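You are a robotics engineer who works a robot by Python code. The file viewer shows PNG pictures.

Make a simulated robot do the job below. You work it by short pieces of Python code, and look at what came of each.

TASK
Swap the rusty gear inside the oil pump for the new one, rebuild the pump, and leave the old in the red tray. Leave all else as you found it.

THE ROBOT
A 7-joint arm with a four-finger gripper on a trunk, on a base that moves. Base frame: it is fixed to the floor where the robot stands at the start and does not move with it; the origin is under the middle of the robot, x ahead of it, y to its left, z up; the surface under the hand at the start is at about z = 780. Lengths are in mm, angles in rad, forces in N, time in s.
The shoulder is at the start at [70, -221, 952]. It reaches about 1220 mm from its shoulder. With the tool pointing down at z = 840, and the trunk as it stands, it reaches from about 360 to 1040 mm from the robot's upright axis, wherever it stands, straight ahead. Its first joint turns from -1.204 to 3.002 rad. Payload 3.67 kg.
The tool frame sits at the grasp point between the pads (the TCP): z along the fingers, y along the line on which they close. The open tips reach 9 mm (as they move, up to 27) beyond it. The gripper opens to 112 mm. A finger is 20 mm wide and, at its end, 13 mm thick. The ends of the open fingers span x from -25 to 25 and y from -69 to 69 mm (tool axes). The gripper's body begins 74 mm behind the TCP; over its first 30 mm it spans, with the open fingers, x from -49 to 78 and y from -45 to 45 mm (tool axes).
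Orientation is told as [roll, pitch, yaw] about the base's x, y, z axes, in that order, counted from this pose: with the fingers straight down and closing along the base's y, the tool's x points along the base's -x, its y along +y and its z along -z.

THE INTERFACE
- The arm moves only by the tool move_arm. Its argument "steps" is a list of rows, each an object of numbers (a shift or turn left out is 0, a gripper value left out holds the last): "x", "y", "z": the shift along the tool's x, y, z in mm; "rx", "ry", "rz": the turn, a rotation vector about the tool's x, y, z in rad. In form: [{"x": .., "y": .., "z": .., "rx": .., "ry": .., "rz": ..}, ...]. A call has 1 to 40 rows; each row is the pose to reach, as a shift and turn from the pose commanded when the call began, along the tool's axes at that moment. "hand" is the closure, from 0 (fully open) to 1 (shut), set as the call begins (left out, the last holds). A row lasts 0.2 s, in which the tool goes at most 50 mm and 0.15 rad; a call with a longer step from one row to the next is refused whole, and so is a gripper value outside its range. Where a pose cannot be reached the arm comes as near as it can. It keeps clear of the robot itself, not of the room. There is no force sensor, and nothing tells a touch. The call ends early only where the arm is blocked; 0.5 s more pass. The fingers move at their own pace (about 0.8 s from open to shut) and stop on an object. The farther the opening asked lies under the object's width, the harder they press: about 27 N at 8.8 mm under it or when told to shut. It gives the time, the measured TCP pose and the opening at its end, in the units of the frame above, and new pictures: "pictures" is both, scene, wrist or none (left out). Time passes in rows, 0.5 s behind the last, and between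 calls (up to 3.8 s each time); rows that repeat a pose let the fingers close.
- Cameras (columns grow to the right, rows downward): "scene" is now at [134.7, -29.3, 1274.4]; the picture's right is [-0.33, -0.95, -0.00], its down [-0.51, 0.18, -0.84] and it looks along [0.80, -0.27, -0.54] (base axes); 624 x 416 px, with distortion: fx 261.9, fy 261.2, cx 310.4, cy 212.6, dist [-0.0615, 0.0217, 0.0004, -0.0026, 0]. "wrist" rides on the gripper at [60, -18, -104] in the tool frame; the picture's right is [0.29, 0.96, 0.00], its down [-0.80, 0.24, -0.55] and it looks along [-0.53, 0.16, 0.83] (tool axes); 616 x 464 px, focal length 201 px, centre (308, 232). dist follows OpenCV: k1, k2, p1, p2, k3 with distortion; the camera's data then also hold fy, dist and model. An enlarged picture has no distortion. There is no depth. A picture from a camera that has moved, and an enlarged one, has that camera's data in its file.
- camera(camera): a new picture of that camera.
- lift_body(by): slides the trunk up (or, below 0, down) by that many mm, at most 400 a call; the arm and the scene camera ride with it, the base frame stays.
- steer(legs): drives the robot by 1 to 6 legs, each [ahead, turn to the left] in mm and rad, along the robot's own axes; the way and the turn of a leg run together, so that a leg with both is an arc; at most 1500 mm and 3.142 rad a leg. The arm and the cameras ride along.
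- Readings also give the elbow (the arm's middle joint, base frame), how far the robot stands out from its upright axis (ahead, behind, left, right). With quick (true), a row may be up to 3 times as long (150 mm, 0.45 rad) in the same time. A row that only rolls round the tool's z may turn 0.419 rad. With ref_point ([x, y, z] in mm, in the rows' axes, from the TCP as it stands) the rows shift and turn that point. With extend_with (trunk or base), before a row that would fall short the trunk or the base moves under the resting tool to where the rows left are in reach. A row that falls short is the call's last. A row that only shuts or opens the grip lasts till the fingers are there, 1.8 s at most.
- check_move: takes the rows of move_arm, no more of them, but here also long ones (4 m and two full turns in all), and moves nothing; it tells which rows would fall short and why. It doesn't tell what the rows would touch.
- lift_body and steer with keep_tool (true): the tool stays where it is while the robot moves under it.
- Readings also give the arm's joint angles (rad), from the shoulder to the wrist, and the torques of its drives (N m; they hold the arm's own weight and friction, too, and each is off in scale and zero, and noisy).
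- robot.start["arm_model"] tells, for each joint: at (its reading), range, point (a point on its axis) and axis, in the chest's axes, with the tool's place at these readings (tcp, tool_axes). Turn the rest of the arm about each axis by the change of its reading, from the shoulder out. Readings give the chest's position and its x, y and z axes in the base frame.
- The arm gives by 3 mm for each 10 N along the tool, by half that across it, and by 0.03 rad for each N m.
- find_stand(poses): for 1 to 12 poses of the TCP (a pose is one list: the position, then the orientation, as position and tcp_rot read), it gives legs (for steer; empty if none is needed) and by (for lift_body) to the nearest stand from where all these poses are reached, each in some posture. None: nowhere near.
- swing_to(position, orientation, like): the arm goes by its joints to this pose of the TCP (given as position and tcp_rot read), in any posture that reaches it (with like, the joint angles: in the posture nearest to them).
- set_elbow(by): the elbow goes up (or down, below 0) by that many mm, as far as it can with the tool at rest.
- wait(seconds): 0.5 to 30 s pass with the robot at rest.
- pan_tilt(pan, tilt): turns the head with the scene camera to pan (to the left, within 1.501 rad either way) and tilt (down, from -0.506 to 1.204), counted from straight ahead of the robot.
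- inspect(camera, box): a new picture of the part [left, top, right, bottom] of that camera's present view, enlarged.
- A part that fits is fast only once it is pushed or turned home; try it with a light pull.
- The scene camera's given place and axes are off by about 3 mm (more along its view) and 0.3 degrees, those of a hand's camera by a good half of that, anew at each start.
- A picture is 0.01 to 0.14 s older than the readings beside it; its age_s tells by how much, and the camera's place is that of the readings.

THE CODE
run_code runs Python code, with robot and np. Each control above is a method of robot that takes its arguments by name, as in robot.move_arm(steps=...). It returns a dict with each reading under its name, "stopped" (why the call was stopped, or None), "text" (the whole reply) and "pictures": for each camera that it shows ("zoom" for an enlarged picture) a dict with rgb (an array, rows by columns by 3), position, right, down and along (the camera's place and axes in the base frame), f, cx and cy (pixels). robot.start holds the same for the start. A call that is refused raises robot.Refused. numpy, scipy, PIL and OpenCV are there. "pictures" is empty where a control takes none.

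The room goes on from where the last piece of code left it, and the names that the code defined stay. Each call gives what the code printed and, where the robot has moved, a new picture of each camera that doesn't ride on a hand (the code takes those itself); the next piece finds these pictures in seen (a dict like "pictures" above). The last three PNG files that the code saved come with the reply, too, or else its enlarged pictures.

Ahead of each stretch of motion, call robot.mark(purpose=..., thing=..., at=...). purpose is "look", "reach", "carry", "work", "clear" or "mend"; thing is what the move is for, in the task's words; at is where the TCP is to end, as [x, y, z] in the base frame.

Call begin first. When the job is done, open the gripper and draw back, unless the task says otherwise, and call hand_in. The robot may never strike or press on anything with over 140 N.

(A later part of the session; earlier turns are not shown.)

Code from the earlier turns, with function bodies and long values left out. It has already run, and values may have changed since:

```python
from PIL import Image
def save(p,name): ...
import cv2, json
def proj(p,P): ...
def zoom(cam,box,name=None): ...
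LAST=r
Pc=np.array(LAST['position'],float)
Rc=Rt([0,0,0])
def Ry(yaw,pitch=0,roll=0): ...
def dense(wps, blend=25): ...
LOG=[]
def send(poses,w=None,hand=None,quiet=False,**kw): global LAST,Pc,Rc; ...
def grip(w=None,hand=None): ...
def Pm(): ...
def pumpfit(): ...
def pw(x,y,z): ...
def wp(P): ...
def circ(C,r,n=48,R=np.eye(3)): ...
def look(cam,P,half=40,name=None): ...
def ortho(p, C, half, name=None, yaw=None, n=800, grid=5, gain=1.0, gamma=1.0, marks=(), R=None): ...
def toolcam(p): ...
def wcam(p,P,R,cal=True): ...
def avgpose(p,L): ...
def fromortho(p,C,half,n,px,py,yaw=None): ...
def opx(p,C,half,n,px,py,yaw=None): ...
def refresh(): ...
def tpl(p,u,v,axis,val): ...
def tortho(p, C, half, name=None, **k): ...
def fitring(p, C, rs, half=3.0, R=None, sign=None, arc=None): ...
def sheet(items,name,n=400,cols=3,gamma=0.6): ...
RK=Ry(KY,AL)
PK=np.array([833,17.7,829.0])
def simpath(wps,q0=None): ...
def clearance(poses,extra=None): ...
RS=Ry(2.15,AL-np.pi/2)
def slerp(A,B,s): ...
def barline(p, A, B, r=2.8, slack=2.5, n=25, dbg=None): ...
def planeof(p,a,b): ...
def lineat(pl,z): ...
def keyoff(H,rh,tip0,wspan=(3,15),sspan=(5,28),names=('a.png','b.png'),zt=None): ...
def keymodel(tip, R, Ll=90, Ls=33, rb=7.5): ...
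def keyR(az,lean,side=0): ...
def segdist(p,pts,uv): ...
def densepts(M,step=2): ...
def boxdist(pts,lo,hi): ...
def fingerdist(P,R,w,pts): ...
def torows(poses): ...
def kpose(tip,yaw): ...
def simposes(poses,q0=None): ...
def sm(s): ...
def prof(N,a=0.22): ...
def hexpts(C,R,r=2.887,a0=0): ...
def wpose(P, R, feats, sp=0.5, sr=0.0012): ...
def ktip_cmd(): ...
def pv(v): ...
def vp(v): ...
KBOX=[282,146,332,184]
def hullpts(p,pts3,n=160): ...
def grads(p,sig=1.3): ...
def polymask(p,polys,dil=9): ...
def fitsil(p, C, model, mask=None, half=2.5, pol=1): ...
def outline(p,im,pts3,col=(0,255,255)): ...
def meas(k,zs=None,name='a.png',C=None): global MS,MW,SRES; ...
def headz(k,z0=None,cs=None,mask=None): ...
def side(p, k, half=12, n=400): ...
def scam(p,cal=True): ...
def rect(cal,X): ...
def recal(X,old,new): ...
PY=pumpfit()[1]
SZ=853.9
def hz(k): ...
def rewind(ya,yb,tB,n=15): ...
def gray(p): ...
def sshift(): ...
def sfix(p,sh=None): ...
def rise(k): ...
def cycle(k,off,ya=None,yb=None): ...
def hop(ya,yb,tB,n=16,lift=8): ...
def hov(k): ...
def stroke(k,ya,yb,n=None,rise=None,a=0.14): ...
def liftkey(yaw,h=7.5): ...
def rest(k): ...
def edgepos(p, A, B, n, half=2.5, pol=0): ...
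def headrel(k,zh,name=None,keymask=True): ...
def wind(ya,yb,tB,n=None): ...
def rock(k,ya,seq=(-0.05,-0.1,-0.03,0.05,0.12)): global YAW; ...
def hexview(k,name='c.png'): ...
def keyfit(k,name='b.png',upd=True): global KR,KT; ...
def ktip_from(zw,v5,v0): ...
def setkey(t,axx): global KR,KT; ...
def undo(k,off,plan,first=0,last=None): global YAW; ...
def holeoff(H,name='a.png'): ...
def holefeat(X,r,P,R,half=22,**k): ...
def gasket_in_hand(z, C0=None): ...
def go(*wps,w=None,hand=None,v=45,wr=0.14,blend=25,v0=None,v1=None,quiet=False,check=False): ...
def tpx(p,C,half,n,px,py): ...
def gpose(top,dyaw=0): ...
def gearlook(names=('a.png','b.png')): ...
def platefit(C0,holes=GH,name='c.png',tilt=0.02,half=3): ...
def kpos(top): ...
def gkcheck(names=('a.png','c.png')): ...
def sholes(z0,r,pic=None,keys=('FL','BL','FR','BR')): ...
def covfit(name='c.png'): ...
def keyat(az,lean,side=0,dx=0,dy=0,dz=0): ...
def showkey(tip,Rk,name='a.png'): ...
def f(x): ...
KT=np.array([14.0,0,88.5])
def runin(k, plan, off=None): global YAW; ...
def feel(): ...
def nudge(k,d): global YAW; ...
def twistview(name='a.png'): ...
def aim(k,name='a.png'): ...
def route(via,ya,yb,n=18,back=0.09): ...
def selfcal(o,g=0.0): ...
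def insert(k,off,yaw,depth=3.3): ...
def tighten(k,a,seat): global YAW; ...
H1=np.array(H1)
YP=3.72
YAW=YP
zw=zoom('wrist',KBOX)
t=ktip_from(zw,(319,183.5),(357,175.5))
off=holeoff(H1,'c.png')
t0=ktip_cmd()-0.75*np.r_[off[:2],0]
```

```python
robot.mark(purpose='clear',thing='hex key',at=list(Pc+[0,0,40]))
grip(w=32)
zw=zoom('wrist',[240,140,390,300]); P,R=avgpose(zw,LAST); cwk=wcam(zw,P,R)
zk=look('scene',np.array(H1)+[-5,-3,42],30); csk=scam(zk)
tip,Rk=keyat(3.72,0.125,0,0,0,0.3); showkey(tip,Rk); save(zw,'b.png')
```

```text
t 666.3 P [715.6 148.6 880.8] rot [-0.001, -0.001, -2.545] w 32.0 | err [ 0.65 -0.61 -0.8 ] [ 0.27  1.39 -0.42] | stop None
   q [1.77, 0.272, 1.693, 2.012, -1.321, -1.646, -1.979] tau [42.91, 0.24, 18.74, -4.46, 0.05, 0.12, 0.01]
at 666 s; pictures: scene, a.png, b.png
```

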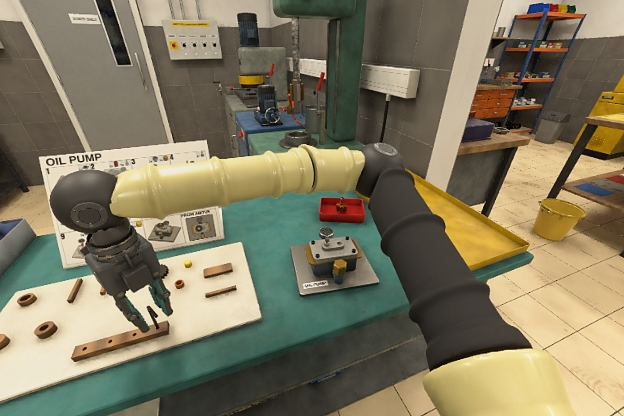

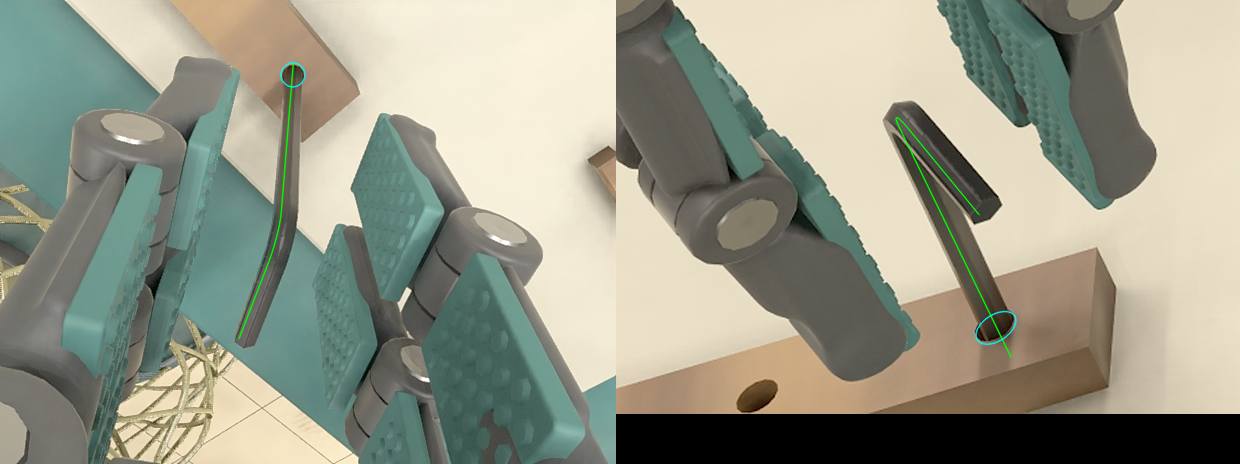

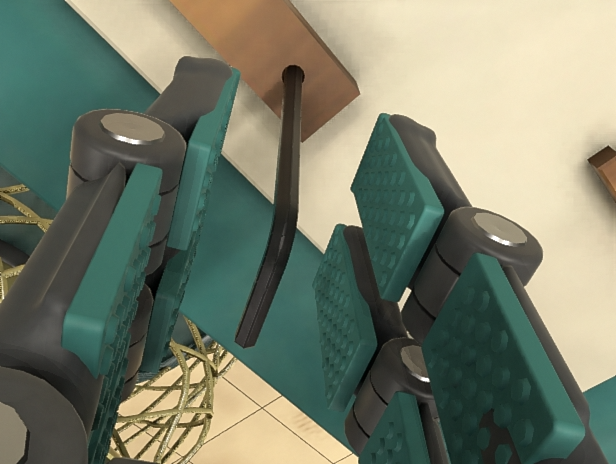

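```python
tip,Rk=keyat(3.725,0.127,-0.013,0.1,0.3,0.5); tipr=tip-Rk[:,2]*1.3
M=keyR(2.15+np.pi/2,0).T@RS; RG2=Rk@M; PG2=tipr-RG2@np.array([31.3,0,54.4]); print(PG2,RG2)
def keyclear(poses,w,tip,Rk):
    K=keymodel(tip,Rk); K=np.vstack([np.linspace(a,b,12) for a,b in zip(K[:-1],K[1:])]); out=[]
    boxes=[((sx*15,sy*(w/2+12),-24),(10,12,51)) for sx in(-1,1) for sy in(-1,1)]+[((14,0,-110),(64,45,36))]
    for P,R in poses:
        T=(K-P)@R; out.append(min(np.linalg.norm(np.maximum(np.abs(T-c)-h,0),axis=1).min() for c,h in map(lambda b:(np.array(b[0]),np.array(b[1])),boxes))-2.9)
    return np.array(out)
PRE=PG2-RG2[:,2]*22
Rmid=slerp(Rc,RG2,0.55)
wps=[(Pc+[0,0,50],Rc),(np.array([745,112,922.]),Rmid),(PG2-RG2[:,2]*55,RG2),(PRE,RG2)]
ps=go(*wps,v=30,wr=0.14,blend=20,v1=6,check=True)
D=dense([(Pc,Rc)]+wps,20); print(keyclear(D[::max(1,len(D)//40)],32,tip,Rk))
print(keyclear([(PG2,RG2)],32,tip,Rk))
# lowest point of the hand camera
print(min((P+R@np.array([x,y,z]))[2] for P,R in ps+[(PG2,RG2)] for x in(60,90) for y in(-45,45) for z in(-74,-125)))
```

```text
[736.49 131.22 847.66] [[ 0.4  -0.83 -0.4 ]
 [-0.41 -0.55  0.73]
 [-0.82 -0.13 -0.56]]
17 rows [ 1.48  0.65  1.74  2.03 -0.89 -0.98 -1.02  0.  ] max ik err 8.842019603488877e-06
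every row is in reach
[12.41 12.41 12.41 12.41 12.41 12.41 12.46 12.58 15.51 19.4  21.08 21.01 20.96 20.96 20.99 21.06 21.16 21.31 21.5  23.02 25.13 26.3  26.33 26.27 26.27 26.35
 26.55 26.86 27.24 27.72 29.5  28.24 24.9  20.   18.75 17.68 16.8  16.14 15.73 15.58 15.44]
[13.1]
809.5011103888942
at 666 s; pictures: scene
```

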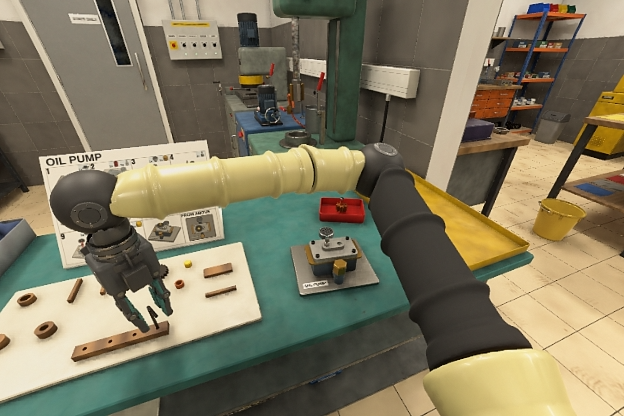

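```python
robot.mark(purpose='reach',thing='hex key',at=list(PG2))
go(*wps[:-1],(PG2,RG2),v=30,wr=0.14,blend=20,v1=4)
zw=zoom('wrist',[225,110,385,330]); P,R=avgpose(zw,LAST); cwk=wcam(zw,P,R)
zk=look('scene',np.array(H1)+[-5,-3,42],36); csk=scam(zk); showkey(tip,Rk); print(R.T@(tipr-P), R.T@Rk)
```

```text
t 670.5 P [736.2 130.9 847.1] rot [-0.224, -0.963, 2.342] w 32.0 | err [-0.29 -0.32 -0.56] [1.77 0.94 3.17] | stop None
   q [1.475, 0.621, 1.717, 2.042, -0.92, -0.942, -1.005] tau [43.12, -0.47, 19.96, -0.13, 0.8, 1.13, 0.0]
[31.53 -0.19 53.91] [[-0.    0.57 -0.82]
 [ 1.    0.    0.  ]
 [ 0.   -0.82 -0.57]]
at 671 s; pictures: scene, a.png
```

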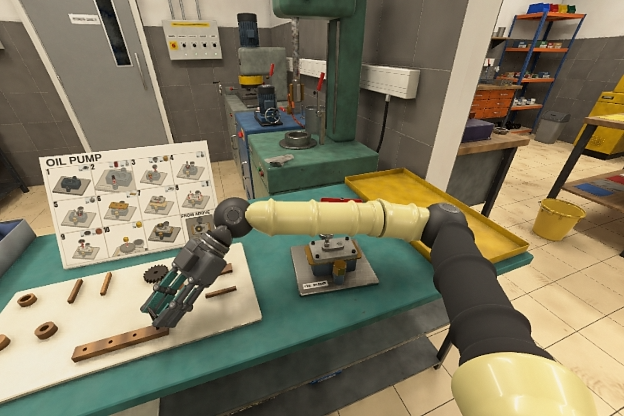

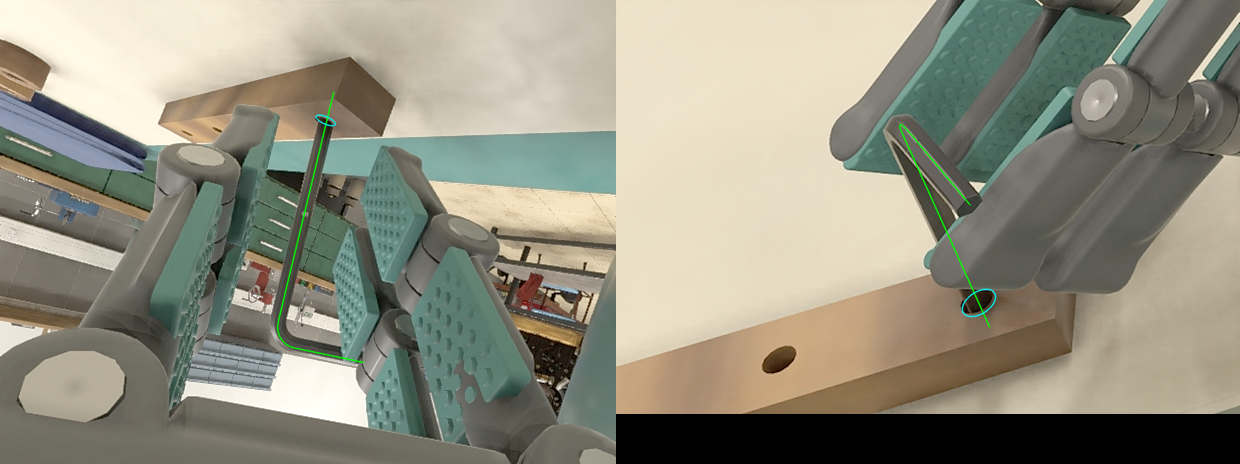

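```python
grip(hand=1)
zw=zoom('wrist',[225,110,385,330]); P,R=avgpose(zw,LAST); cwk=wcam(zw,P,R)
zk=look('scene',np.array(H1)+[-5,-3,42],36); csk=scam(zk); showkey(tip,Rk); print(R.T@(tipr-P))
```

```text
t 671.3 P [736.4 130.6 846.9] rot [-0.224, -0.963, 2.342] w 6.2 | err [-0.09 -0.62 -0.76] [1.77 0.94 3.17] | stop None
   q [1.475, 0.621, 1.717, 2.042, -0.92, -0.944, -1.005] tau [42.72, -0.28, 20.18, 0.19, 0.81, 1.13, -0.07]
[31.17 -0.32 54.05]
at 671 s; pictures: scene, a.png
```

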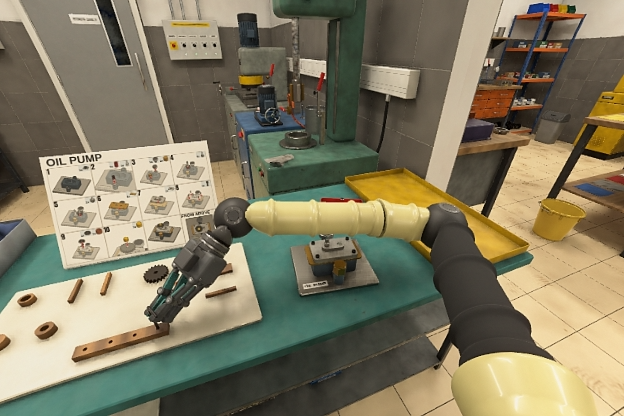

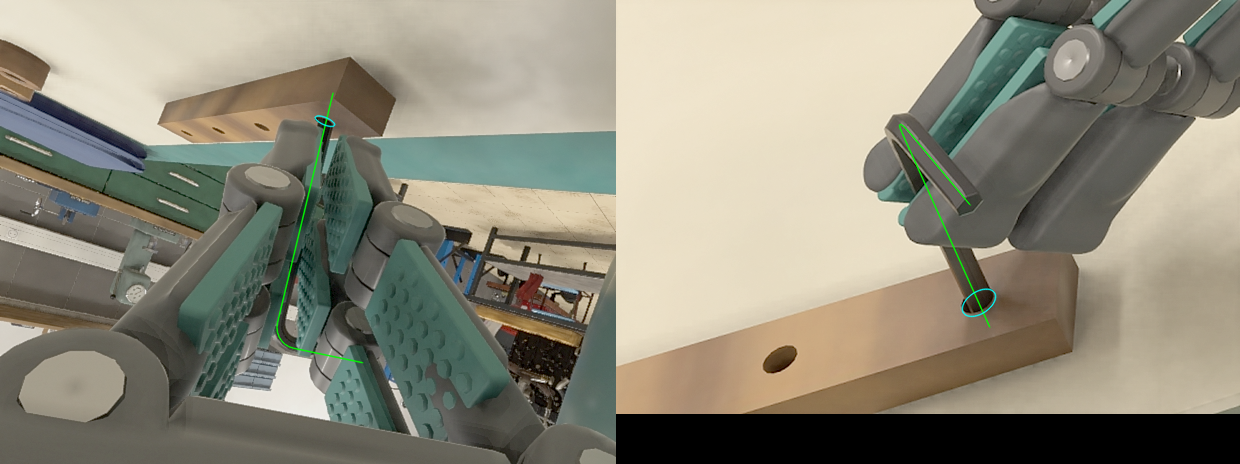

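```python
TT=np.array([31.2,-0.3,54.05]); RKT=Rc.T@Rk
PK2=np.array([776.2,15.0,802.4])-RK@TT; print(PK2,PK)
wps=[(Pc+Rk[:,2]*38,Rc),(np.array([790,70,895.]),slerp(Rc,RK,0.55)),(PK2+[0,0,32],RK),(PK2+[0,0,8],RK)]
ps=go(*wps,v=25,wr=0.13,blend=18,v0=5,v1=4,check=True)
D=dense([(Pc,Rc)]+wps,18)
print(np.array([P+R@TT for P,R in D[::max(1,len(D)//14)]]))
print(min((P+R@np.array([x,y,z]))[2] for P,R in ps for x in(-49,90) for y in(-45,45) for z in(-74,-125)))
```

```text
[832.69  17.96 828.77] [833.   17.7 829. ]
24 rows [ 2.06  0.34  1.04  1.65 -0.59 -1.56  0.95  0.  ] max ik err 1.1145307958813931e-05
every row is in reach
[[727.75 157.93 791.93]
 [726.98 157.3  799.67]
 [726.22 156.67 807.4 ]
 [726.12 152.88 821.72]
 [735.95 129.01 828.56]
 [743.87 107.35 830.05]
 [750.17  86.89 833.81]
 [756.79  62.46 839.7 ]
 [761.86  42.6  838.96]
 [765.79  31.11 837.27]
 [770.69  21.74 835.84]
 [775.54  15.67 829.95]
 [776.2   15.   819.96]
 [776.2   15.   815.28]
 [776.2   15.   810.6 ]]
818.5487924078465
at 671 s; pictures: scene
```

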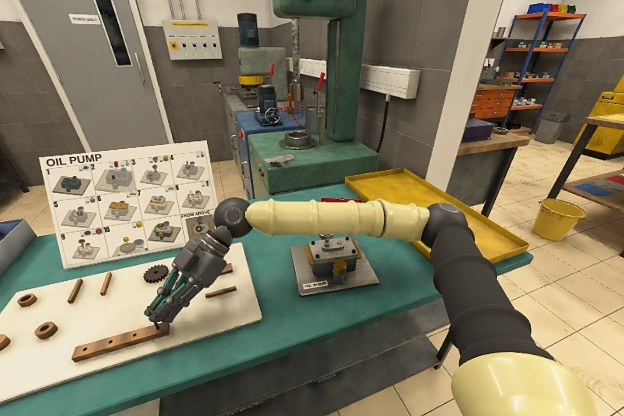

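```python
robot.mark(purpose='carry',thing='hex key',at=list(PK2))
go(*wps,v=25,wr=0.13,blend=18,v0=5,v1=4)
zw=zoom('wrist',[225,70,385,330]); P,R=avgpose(zw,LAST); cwk=wcam(zw,P,R)
zk=look('scene',[820,22,808],45); csk=scam(zk); showkey(P+R@(TT+RKT[:,2]*1.3),R@RKT); print(P+R@TT, R@RKT); save(zk,'b.png')
```

```text
t 676.5 P [831.6  18.4 836.7] rot [0.005, 0.612, 0.053] w 6.2 | err [-1.09  0.44 -0.07] [4.04 1.2  3.13] | stop None
   q [2.053, 0.346, 1.045, 1.648, -0.595, -1.555, 0.951] tau [48.58, 0.4, 16.7, -7.73, 0.76, -0.53, -0.02]
[775.35  15.95 810.75] [[-0.05  0.    1.  ]
 [ 1.   -0.    0.05]
 [ 0.    1.   -0.  ]]
at 677 s; pictures: scene, a.png, b.png
```

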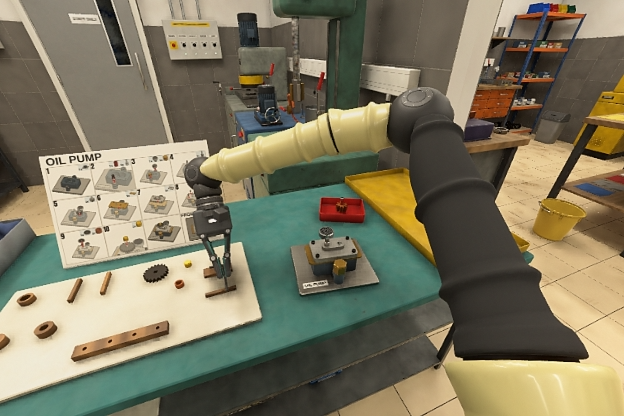

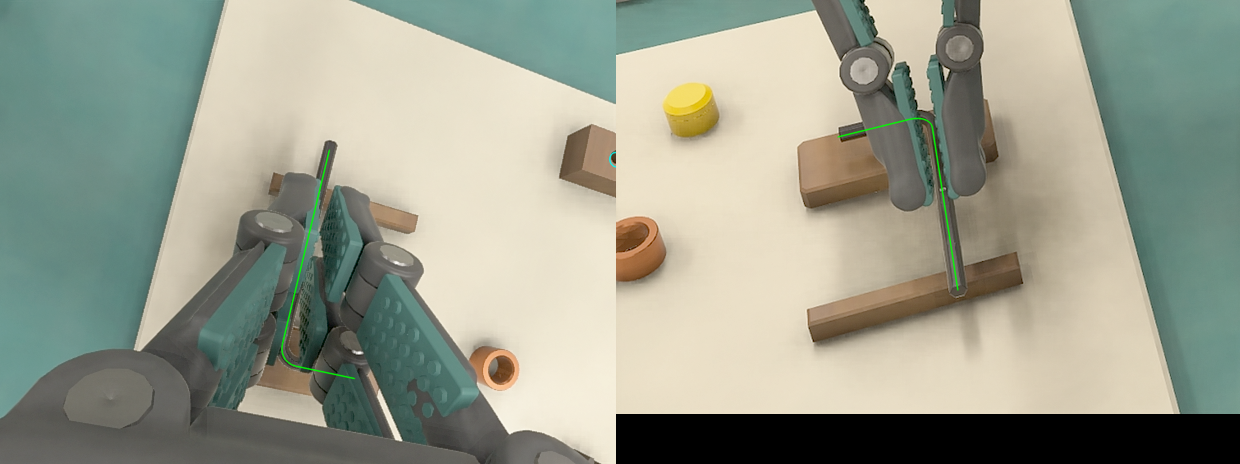

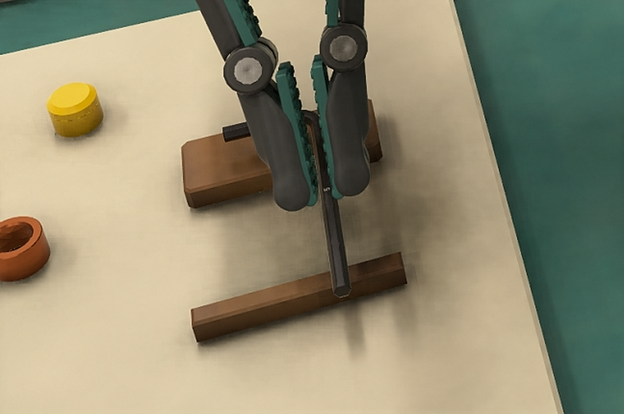

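```python
go(PK2+[0.3,-0.2,0.2],v=3)
zk=look('scene',[820,22,803],45,'b.png')
# measure the spacer for the next grip
z=look('scene',[846.5,126,798],16,'a.png'); cs=scam(z); print('spacer top',fitring(cs,[846.5,126,802],[10,6.3],half=4))
zw=look('wrist',[846.5,126,798],22,'c.png'); P,R=avgpose(zw,LAST); cw=wcam(zw,P,R); print(fitring(cw,[846.5,126,802],[10,6.3],half=4))
```

```text
t 677.8 P [833.2  19.2 829.9] rot [0.008, 0.611, 0.053] w 6.2 | err [0.21 1.44 0.93] [6.54 0.33 1.41] | stop None
   q [2.046, 0.344, 1.038, 1.648, -0.6, -1.546, 0.946] tau [47.92, -0.2, 15.98, -7.37, 0.61, -0.36, -0.08]
spacer top [845.79 125.6  802.  ]
[845.29 125.26 802.  ]
at 678 s; pictures: scene, b.png, a.png, c.png
```

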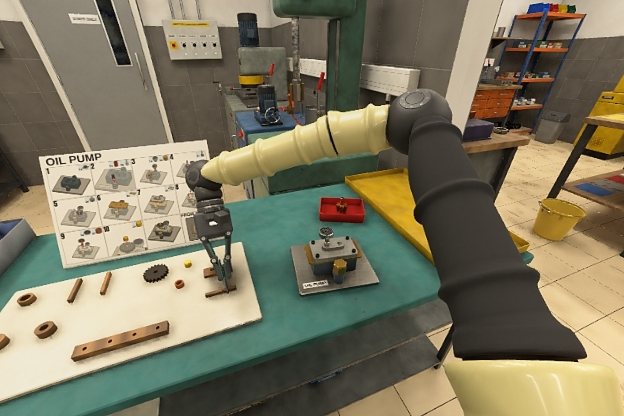

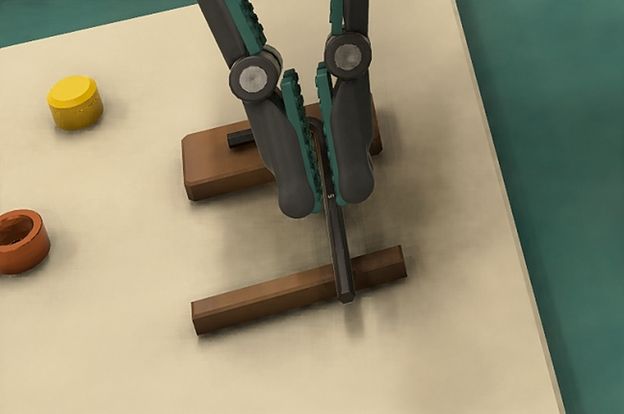

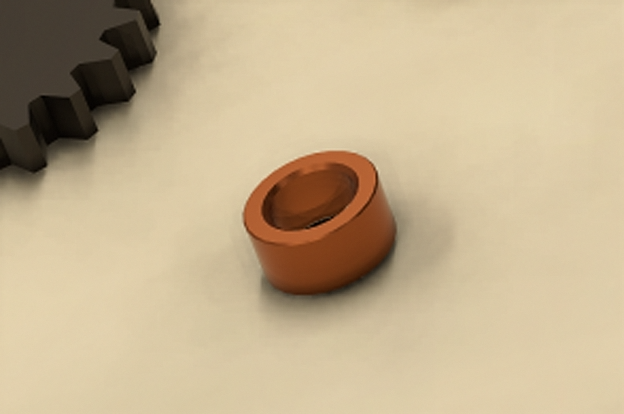

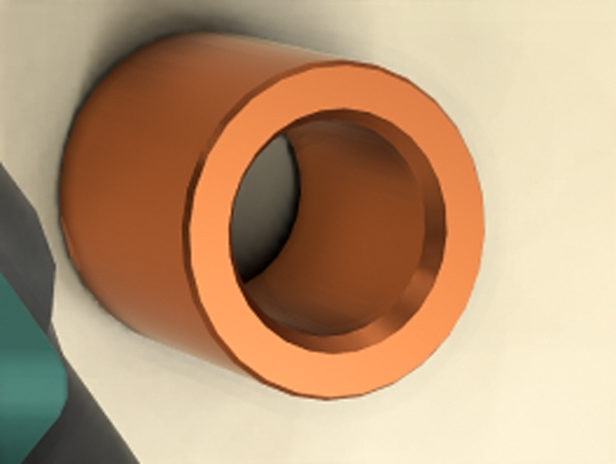

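```python
robot.mark(purpose='clear',thing='hex key',at=list(Pc+[0,0,35]))
grip(w=32)
SP=np.array([845.6,125.5,802.0]); RP=Ry(PY)
robot.mark(purpose='reach',thing='spacer',at=[845.6,125.5,818.6])
go(Pc+[3,0,36],(SP+[-0.6,-4,58],RP),(SP+[-0.6,-0.2,16.8],RP),v=30,wr=0.13,blend=20,v0=6,v1=4)
zw=look('wrist',SP,22,'a.png'); P,R=avgpose(zw,LAST); cw=wcam(zw,P,R); X=fitring(cw,SP,[9.6,7.0],half=4); print(X, R.T@(X-P))
zk=look('scene',[830,60,803],75,'b.png')
```

```text
t 678.5 P [833.6  18.9 829.5] rot [0.002, 0.613, 0.05] w 32.1 | err [0.61 1.14 0.53] [1.54 2.08 1.85] | stop None
   q [2.046, 0.34, 1.037, 1.644, -0.6, -1.55, 0.948] tau [47.75, -0.9, 16.48, -7.62, 0.76, -0.42, -0.01]
t 680.8 P [846.5 127.  817.4] rot [-0.003, -0.001, -0.128] w 32.1 | err [ 1.5  1.7 -1.4] [-3.1  -0.61 -1.29] | stop None
   q [2.246, 0.152, 0.967, 1.805, -0.935, -1.052, 1.395] tau [43.93, 5.05, 14.23, -9.19, -0.1, 0.17, 0.06]
[845.32 126.07 802.  ] [ 0.5  -1.05 15.67]
at 681 s; pictures: scene, a.png, b.png
```

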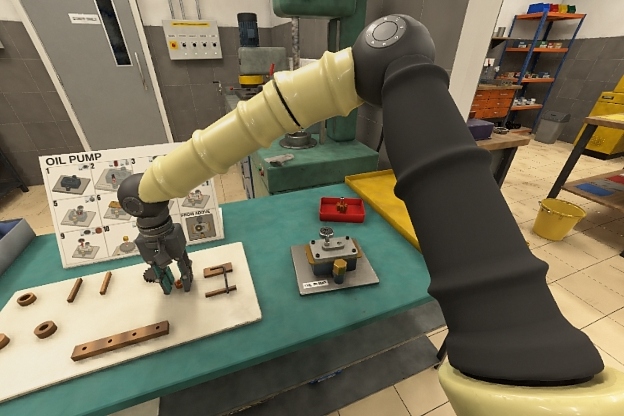

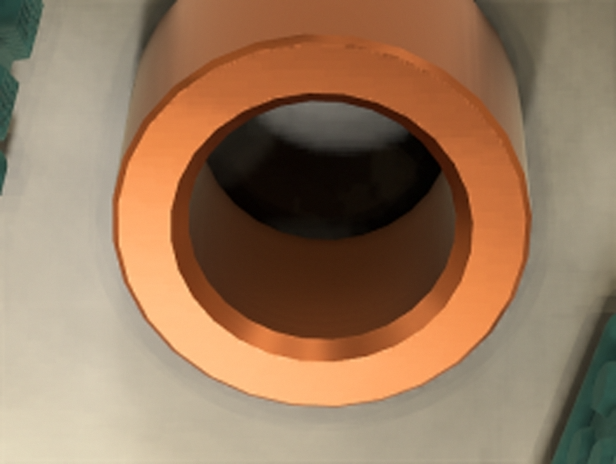

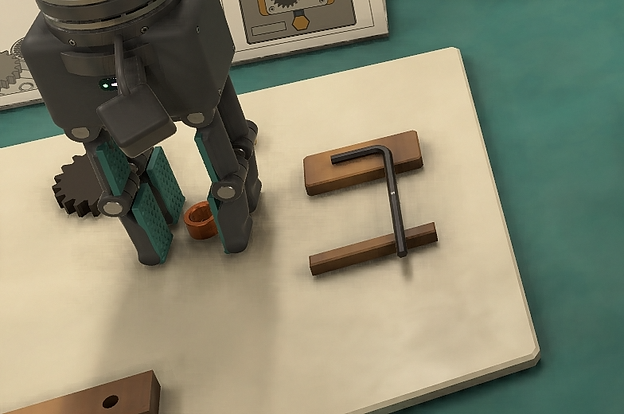

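```python
send([(Pc+[0,-0.4,0.7],Rc)],hand=1)
zw=look('wrist',SP,22); P,R=avgpose(zw,LAST); cw=wcam(zw,P,R); X=fitring(cw,SP,[9.6,7.0],half=4); ST=R.T@(X-P); print('spacer top in tool',ST)
if 15<LAST['gripper_width']<20:
    SH=pw(0,16.4,0)
    tgt=SH-RP@np.array([ST[0],ST[1],0])+[-0.7,0.0,0]
    robot.mark(purpose='carry',thing='spacer',at=[tgt[0],tgt[1],887])
    go(Pc+[0,0,45],[815,-130,945],tgt+[0,0,945],tgt+[0,0,922.5],v=42,blend=25,v0=8,v1=4)
    zw=look('wrist',pw(0,16.4,897),26,'a.png'); zs=look('scene',pw(0,16.4,890),30,'b.png'); print(wp(Pm()))
```

```text
t 681.6 P [844.5 126.2 819.3] rot [-0.001, 0.001, -0.128] w 17.0 | err [-0.5  1.3 -0.2] [-0.86  1.12 -1.29] | stop None
   q [2.248, 0.155, 0.967, 1.806, -0.934, -1.052, 1.393] tau [42.7, 4.32, 15.05, -9.83, -0.01, 0.02, -0.06]
spacer top in tool [-0.66  0.36 17.13]
t 684.9 P [ 800.7 -235.9  922.2] rot [-0.001, 0.001, -0.128] w 17.0 | err [-0.39 -0.06 -0.3 ] [-0.86  1.12 -1.29] | stop None
   q [2.536, 0.855, 0.803, 2.094, -1.042, -1.344, 1.066] tau [31.31, -16.11, 16.4, -8.83, 0.03, 0.05, -0.08]
[ -1.73  15.84 922.2 ]
at 685 s; pictures: scene, a.png, b.png
```

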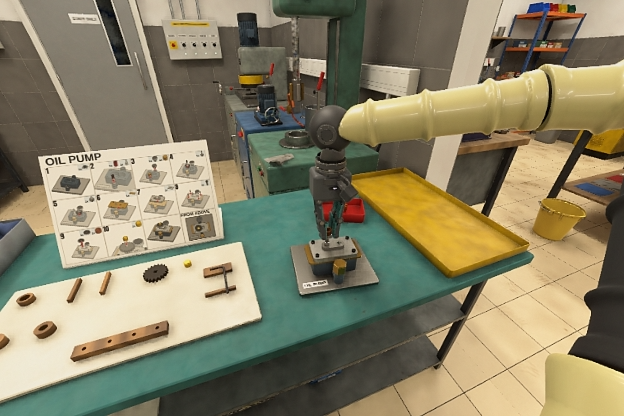

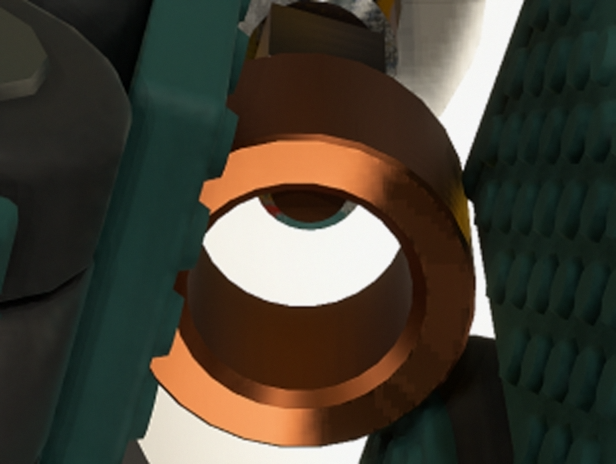

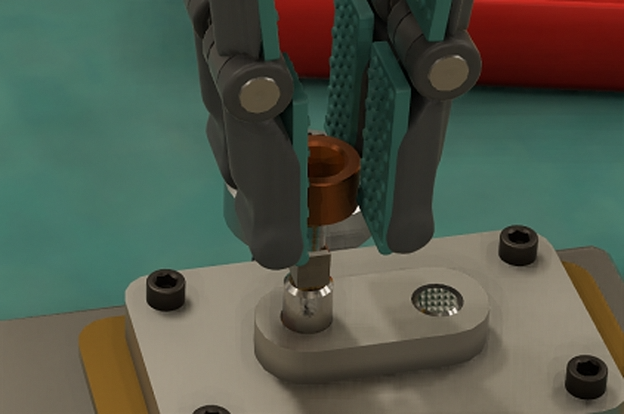

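```python
P,R=avgpose(zw,LAST); cw=wcam(zw,P,R); cs=sfix(zs)
for zt in (15.5,16.3,17.1):
    X=fitring(cw,P+R@np.array([0,0,zt]),[9.6,7.0],half=3); print(zt,R.T@(X-P),wp(X))
Xp=fitring(cw,pw(0,16.4,888.6),[3.5],half=3,arc=(-60,60)); print('pin',wp(Xp))
X=fitring(cw,P+R@np.array([0,0,16.0]),[9.6,7.0],half=3)
A=(255*np.clip(zw['rgb']/255.,0,1)**0.7).astype(np.uint8); B=(255*np.clip(zs['rgb']/255.,0,1)**0.6).astype(np.uint8)
for c,I in((cw,A),(cs,B)):
    for C_,r_,col in((X,10,(0,255,0)),(X-[0,0,11],6.3,(0,255,0)),(Xp,3.5,(0,255,255)),(pw(0,16.4,869),6,(255,0,255))):
        cv2.polylines(I,[np.round(proj(c,circ(C_,r_))*16).astype(np.int32)],True,col,1,cv2.LINE_AA,4)
Image.fromarray(np.hstack([A,np.pad(B,((0,50),(0,0),(0,0)))])).save('a.png')
```

```text
15.5 [ 0.31 -0.03 15.5 ] [ -1.31  16.14 907.01]
16.3 [-0.35  0.09 16.3 ] [ -0.65  16.25 906.21]
17.1 [-0.79  0.23 17.1 ] [ -0.21  16.39 905.41]
pin [ -0.23  16.83 888.6 ]
at 685 s; pictures: a.png
```

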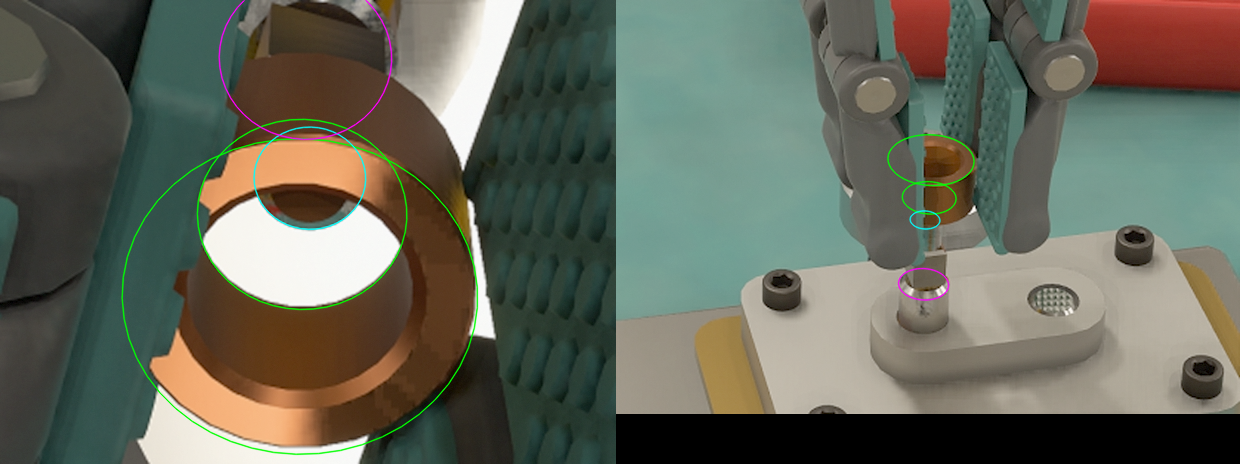

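```python
T=Pc+pv([0.6,0.5,0])
go([T[0],T[1],914],[T[0],T[1],895],v=4.5)
if Pm()[2]-Pc[2]<1.3: go([T[0],T[1],886.0],v=3)
zs=look('scene',pw(0,16.4,872),30,'b.png'); zw=look('wrist',pw(0,16.4,875),26,'a.png')
```

```text
t 686.9 P [ 801.9 -234.3  896.3] rot [-0.001, -0.001, -0.128] w 17.0 | err [0.15 1.12 1.3 ] [-1.12 -0.86 -1.29] | stop None
   q [2.515, 0.852, 0.775, 2.115, -1.075, -1.299, 1.08] tau [29.38, -17.0, 15.18, -7.45, 0.26, 0.07, 0.07]
t 688.4 P [ 801.9 -235.4  886.7] rot [-0.001, -0.001, -0.128] w 17.0 | err [0.15 0.02 0.7 ] [-1.12 -0.86 -1.29] | stop None
   q [2.508, 0.85, 0.766, 2.121, -1.086, -1.285, 1.084] tau [31.06, -15.66, 15.96, -9.16, 0.22, -0.11, -0.02]
at 688 s; pictures: scene, b.png, a.png
```

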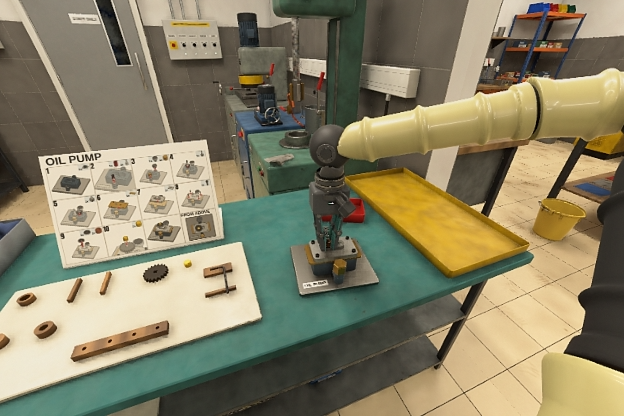

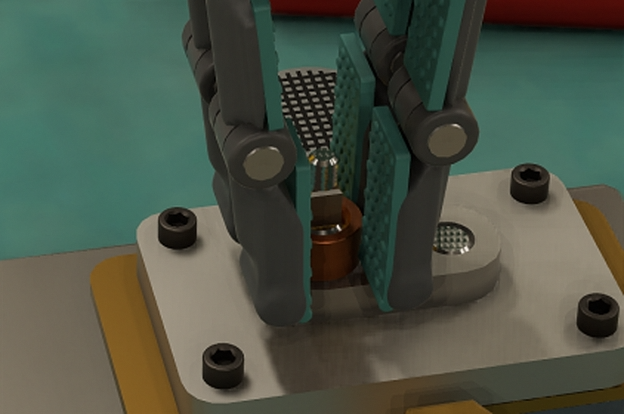

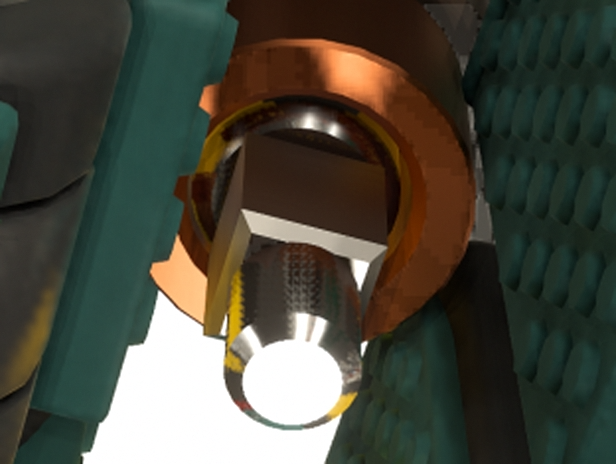

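```python
P,R=avgpose(zw,LAST); cw=wcam(zw,P,R)
def sq(C,a,h): 
    t=a+np.pi/4+np.arange(5)*np.pi/2; return np.array(C)+np.stack([h*2**.5*np.cos(t),h*2**.5*np.sin(t),0*t],1)
ortho(cw,pw(0,16.4,880.5),9,'a.png',grid=1,gamma=0.7,marks=[sq(pw(0,16.4,880.5),PY,4)])
z=look('scene',[904,186,798],26); cs=scam(z); ortho(cs,[904,186,800],36,'b.png',gamma=0.55,marks=[sq([904,186,800],PY,4.25),circ([904,186,800],28.75)])
z=zoom('scene',[30,200,130,267],'c.png')
```

```text
at 688 s; pictures: a.png, b.png, c.png
```

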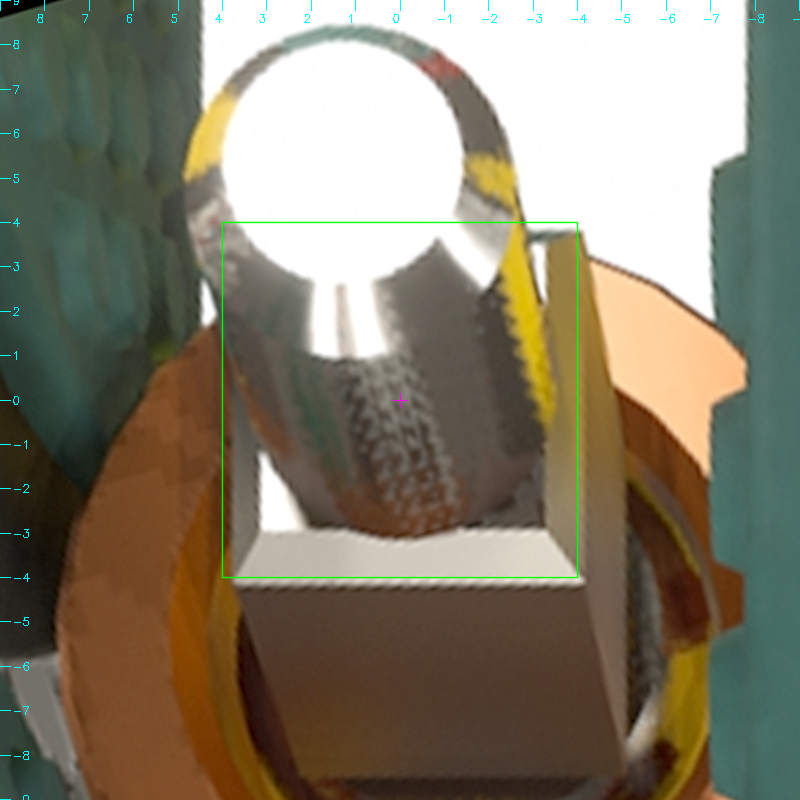

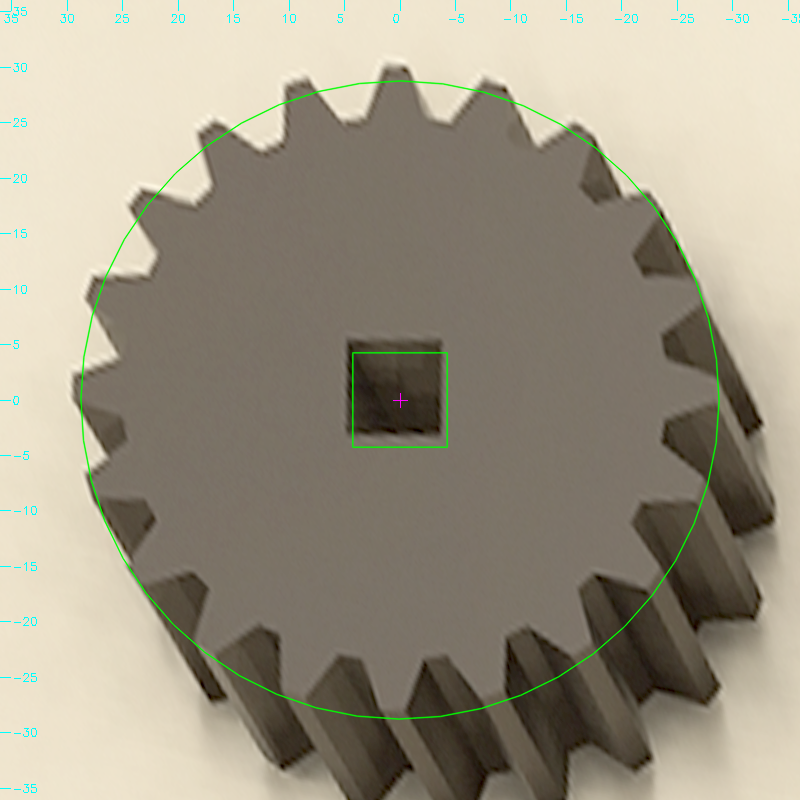

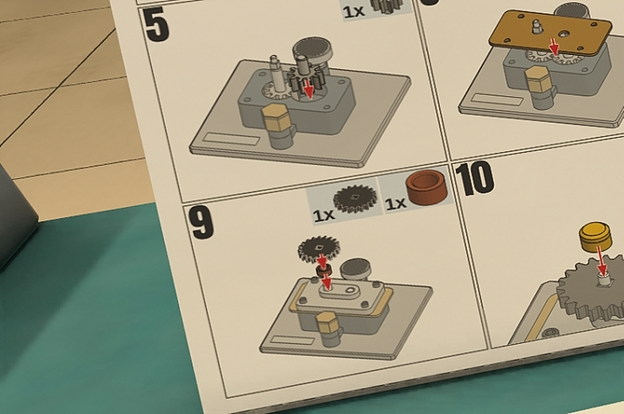

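```python
robot.mark(purpose='clear',thing='spacer',at=list(Pc+[0,0,45]))
grip(w=28)
SK=np.array([904,186,800.])+pv([1.0,0.45,0])
robot.mark(purpose='reach',thing='sprocket',at=[SK[0],SK[1],816])
go(Pc+[0,0,60],SK+[-15,-60,100],SK+[-0.7,-0.8,62],SK+[-0.7,-0.8,16.6],w=72,v=44,blend=25,v0=10,v1=4)
zw=look('wrist',SK,42); P,R=avgpose(zw,LAST); cw=wcam(zw,P,R); ortho(cw,SK,36,'b.png',gamma=0.6,marks=[sq(SK,PY,4.25),circ(SK,28.75)]); print(R.T@(SK-P))
zs=look('scene',SK,50,'a.png')
```

```text
t 688.9 P [ 802.4 -235.   886.3] rot [-0.001, 0.001, -0.128] w 28.1 | err [0.65 0.42 0.3 ] [-0.86  1.12 -1.29] | stop None
   q [2.506, 0.85, 0.768, 2.121, -1.084, -1.285, 1.084] tau [32.03, -15.88, 16.79, -8.53, -0.06, 0.14, -0.03]
t 692.6 P [903.9 188.  815. ] rot [-0.001, -0.001, -0.127] w 71.9 | err [-0.45  2.48 -1.6 ] [-1.12 -0.87 -0.29] | stop None
   q [2.164, 0.042, 0.991, 1.576, -0.906, -1.117, 1.323] tau [46.62, 7.57, 14.24, -10.73, 0.02, -0.03, 0.0]
[-1.03 -1.13 15.19]
at 693 s; pictures: scene, b.png, a.png
```

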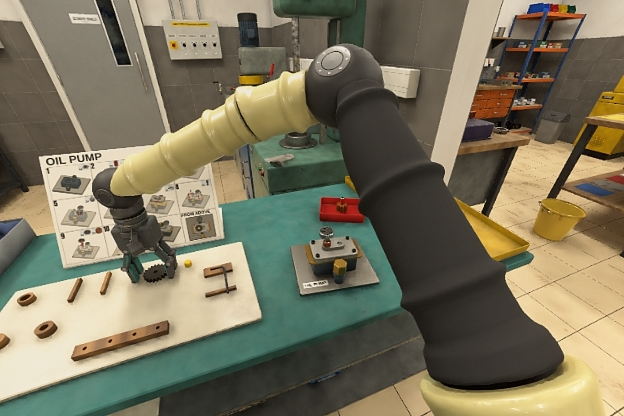

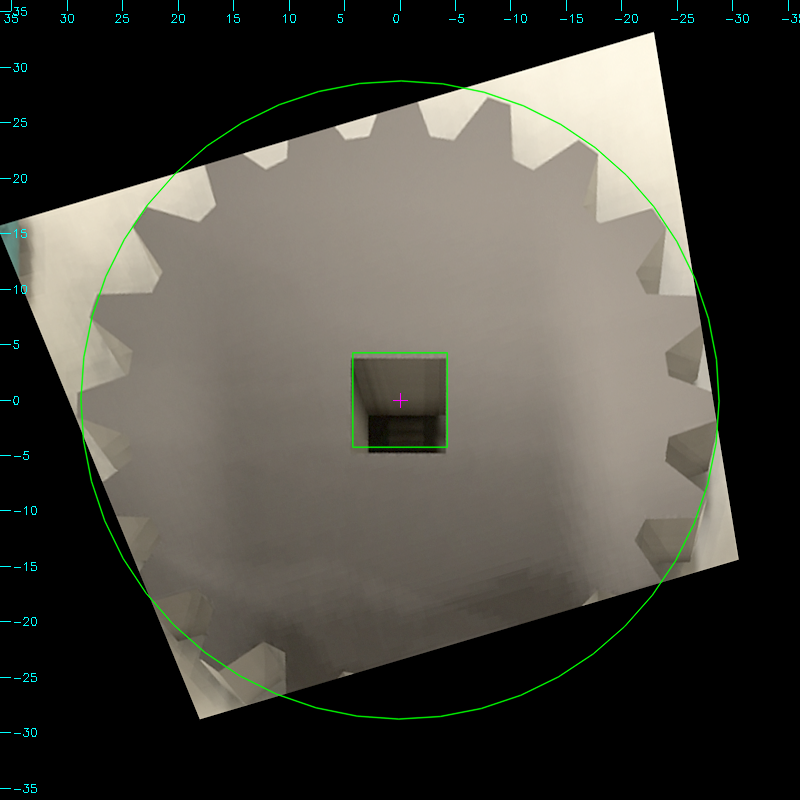

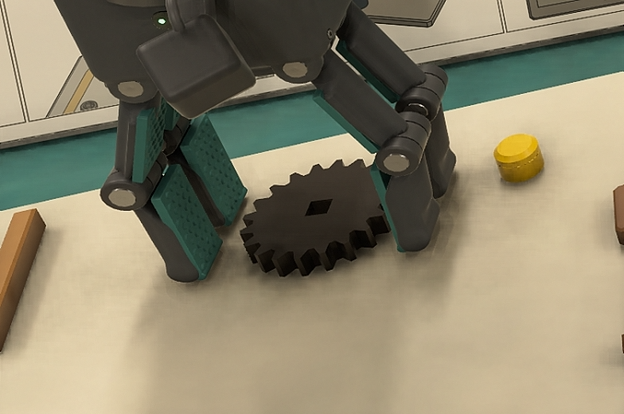

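```python
send([(Pc+[0.3,-0.3,0.3],Rc)],hand=1)
zw=look('wrist',SK,14); P,R=avgpose(zw,LAST); zt=P[2]-800.0; print('top at tool z',zt)
tortho(zw,[0,0,zt],8,'a.png',grid=1,gamma=0.6,marks=[sq([0,0,zt],0,4.25)])
```

```text
t 693.6 P [905.6 187.9 815.7] rot [0.001, 0.001, -0.127] w 54.8 | err [ 0.95  2.68 -1.2 ] [ 1.12  0.87 -0.29] | stop None
   q [2.164, 0.042, 0.991, 1.573, -0.904, -1.119, 1.319] tau [45.3, 7.09, 14.13, -10.94, -0.26, 0.22, 0.0]
top at tool z 16.391756281960284
at 694 s; pictures: scene, a.png
```

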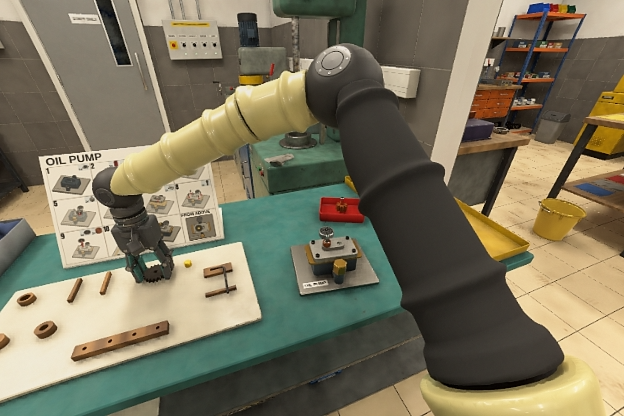

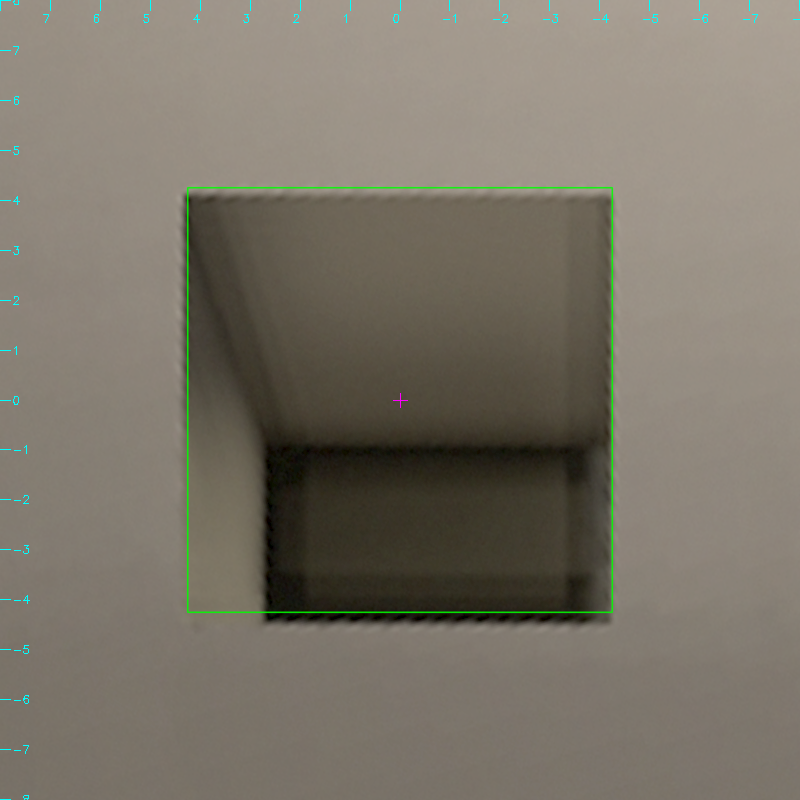

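```python
KS=np.array([0.2,0.0,16.2]); tgt=np.array([T[0]+0.1,T[1],0]); RP2=Ry(PY+0.003)
robot.mark(purpose='carry',thing='sprocket',at=[tgt[0],tgt[1],896.5])
go(Pc+[0,0,45],([822,-130,942],RP2),(tgt+[0,0,942],RP2),(tgt+[0,0,919],RP2),v=42,blend=25,v0=8,v1=4)
zw=look('wrist',pw(0,16.4,897),14); P,R=avgpose(zw,LAST); cw=wcam(zw,P,R); print('hole',wp(P+R@KS))
A=(255*np.clip(zw['rgb']/255.,0,1)**0.6).astype(np.uint8)
for pts,col in((circ(pw(0,16.4,888.6),3.5),(0,255,255)),(circ(pw(0,16.4,889.4),2.7),(0,255,255)),(sq(P+R@KS,PY,4.3),(0,255,0))):
    cv2.polylines(A,[np.round(proj(cw,pts)*16).astype(np.int32)],True,col,1,cv2.LINE_AA,4)
Image.fromarray(A).save('a.png'); zs=look('scene',pw(0,16.4,885),34,'b.png')
zf=look('wrist',pw(-26,46,SZ),16,'c.png')
```

```text
t 697.1 P [ 801.2 -235.5  918.8] rot [0.001, 0.001, -0.127] w 54.8 | err [-0.65 -0.08 -0.2 ] [ 1.12  0.87 -3.29] | stop None
   q [2.543, 0.848, 0.785, 2.101, -1.04, -1.326, 1.066] tau [32.43, -16.59, 16.74, -9.35, 0.04, 0.17, 0.03]
hole [ -2.5   17.07 902.46]
at 697 s; pictures: scene, a.png, b.png, c.png
```

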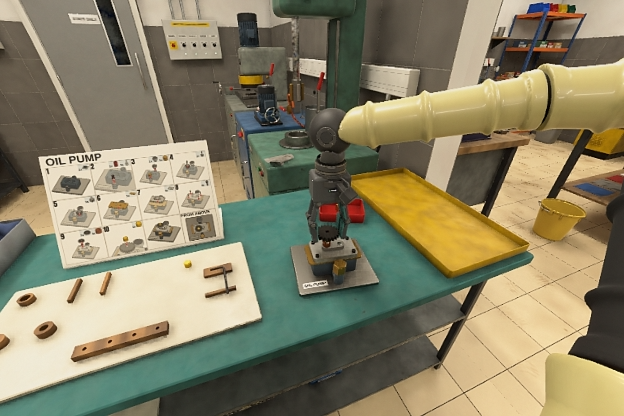

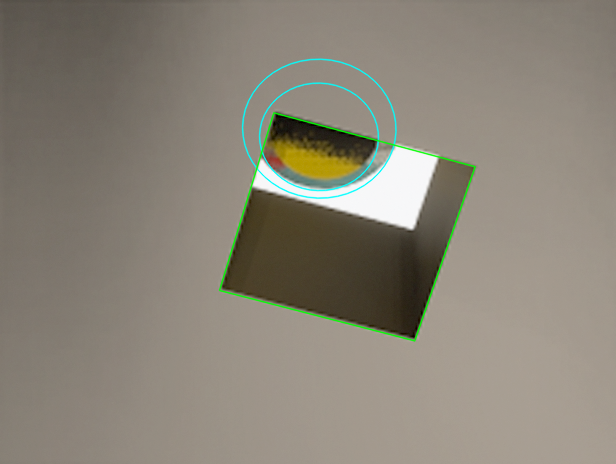

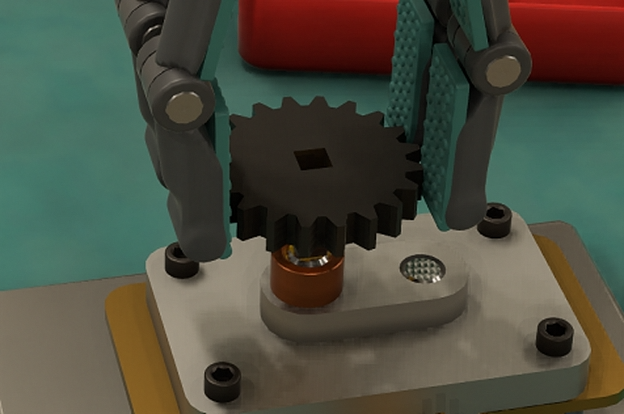

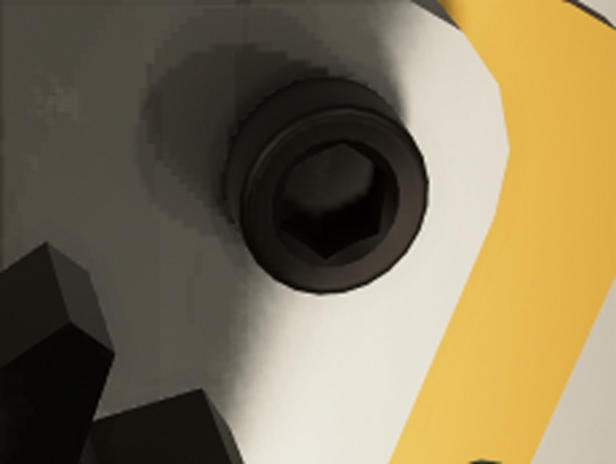

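```python
T2=Pc+pv([1.4,-0.4,0])
send([(np.array([T2[0],T2[1],z_]),Rc) for z_ in (918,916.5,914.5,912.5,911)])
def pinview():
    zw=look('wrist',pw(0,16.4,892),14); P,R=avgpose(zw,LAST); cw=wcam(zw,P,R); Hh=P+R@KS
    Xp=fitring(cw,pw(0,16.4,889.4),[2.7],half=2.5,arc=(-90,90)); print('hole',wp(Hh),'pin',wp(Xp),'off',vp(Hh-Xp))
    A=(255*np.clip(zw['rgb']/255.,0,1)**0.6).astype(np.uint8)
    for pts,col in((circ(Xp-[0,0,0.8],3.5),(0,255,255)),(circ(Xp,2.7),(0,255,255)),(sq(Hh,PY,4.3),(0,255,0))):
        cv2.polylines(A,[np.round(proj(cw,pts)*16).astype(np.int32)],True,col,1,cv2.LINE_AA,4)
    Image.fromarray(A).save('a.png'); return Hh-Xp
o=pinview()
```

```text
t 698.3 P [ 804.  -236.2  911.7] rot [0.001, 0.001, -0.127] w 54.8 | err [ 0.82 -0.21  0.7 ] [ 1.12  0.87 -3.29] | stop None
   q [2.529, 0.853, 0.787, 2.1, -1.052, -1.321, 1.068] tau [32.49, -16.23, 16.58, -8.68, -0.04, 0.15, 0.0]
hole [  1.11  16.02 895.41] pin [  0.27  16.37 889.4 ] off [ 0.84 -0.35  6.01]
at 698 s; pictures: scene, a.png
```

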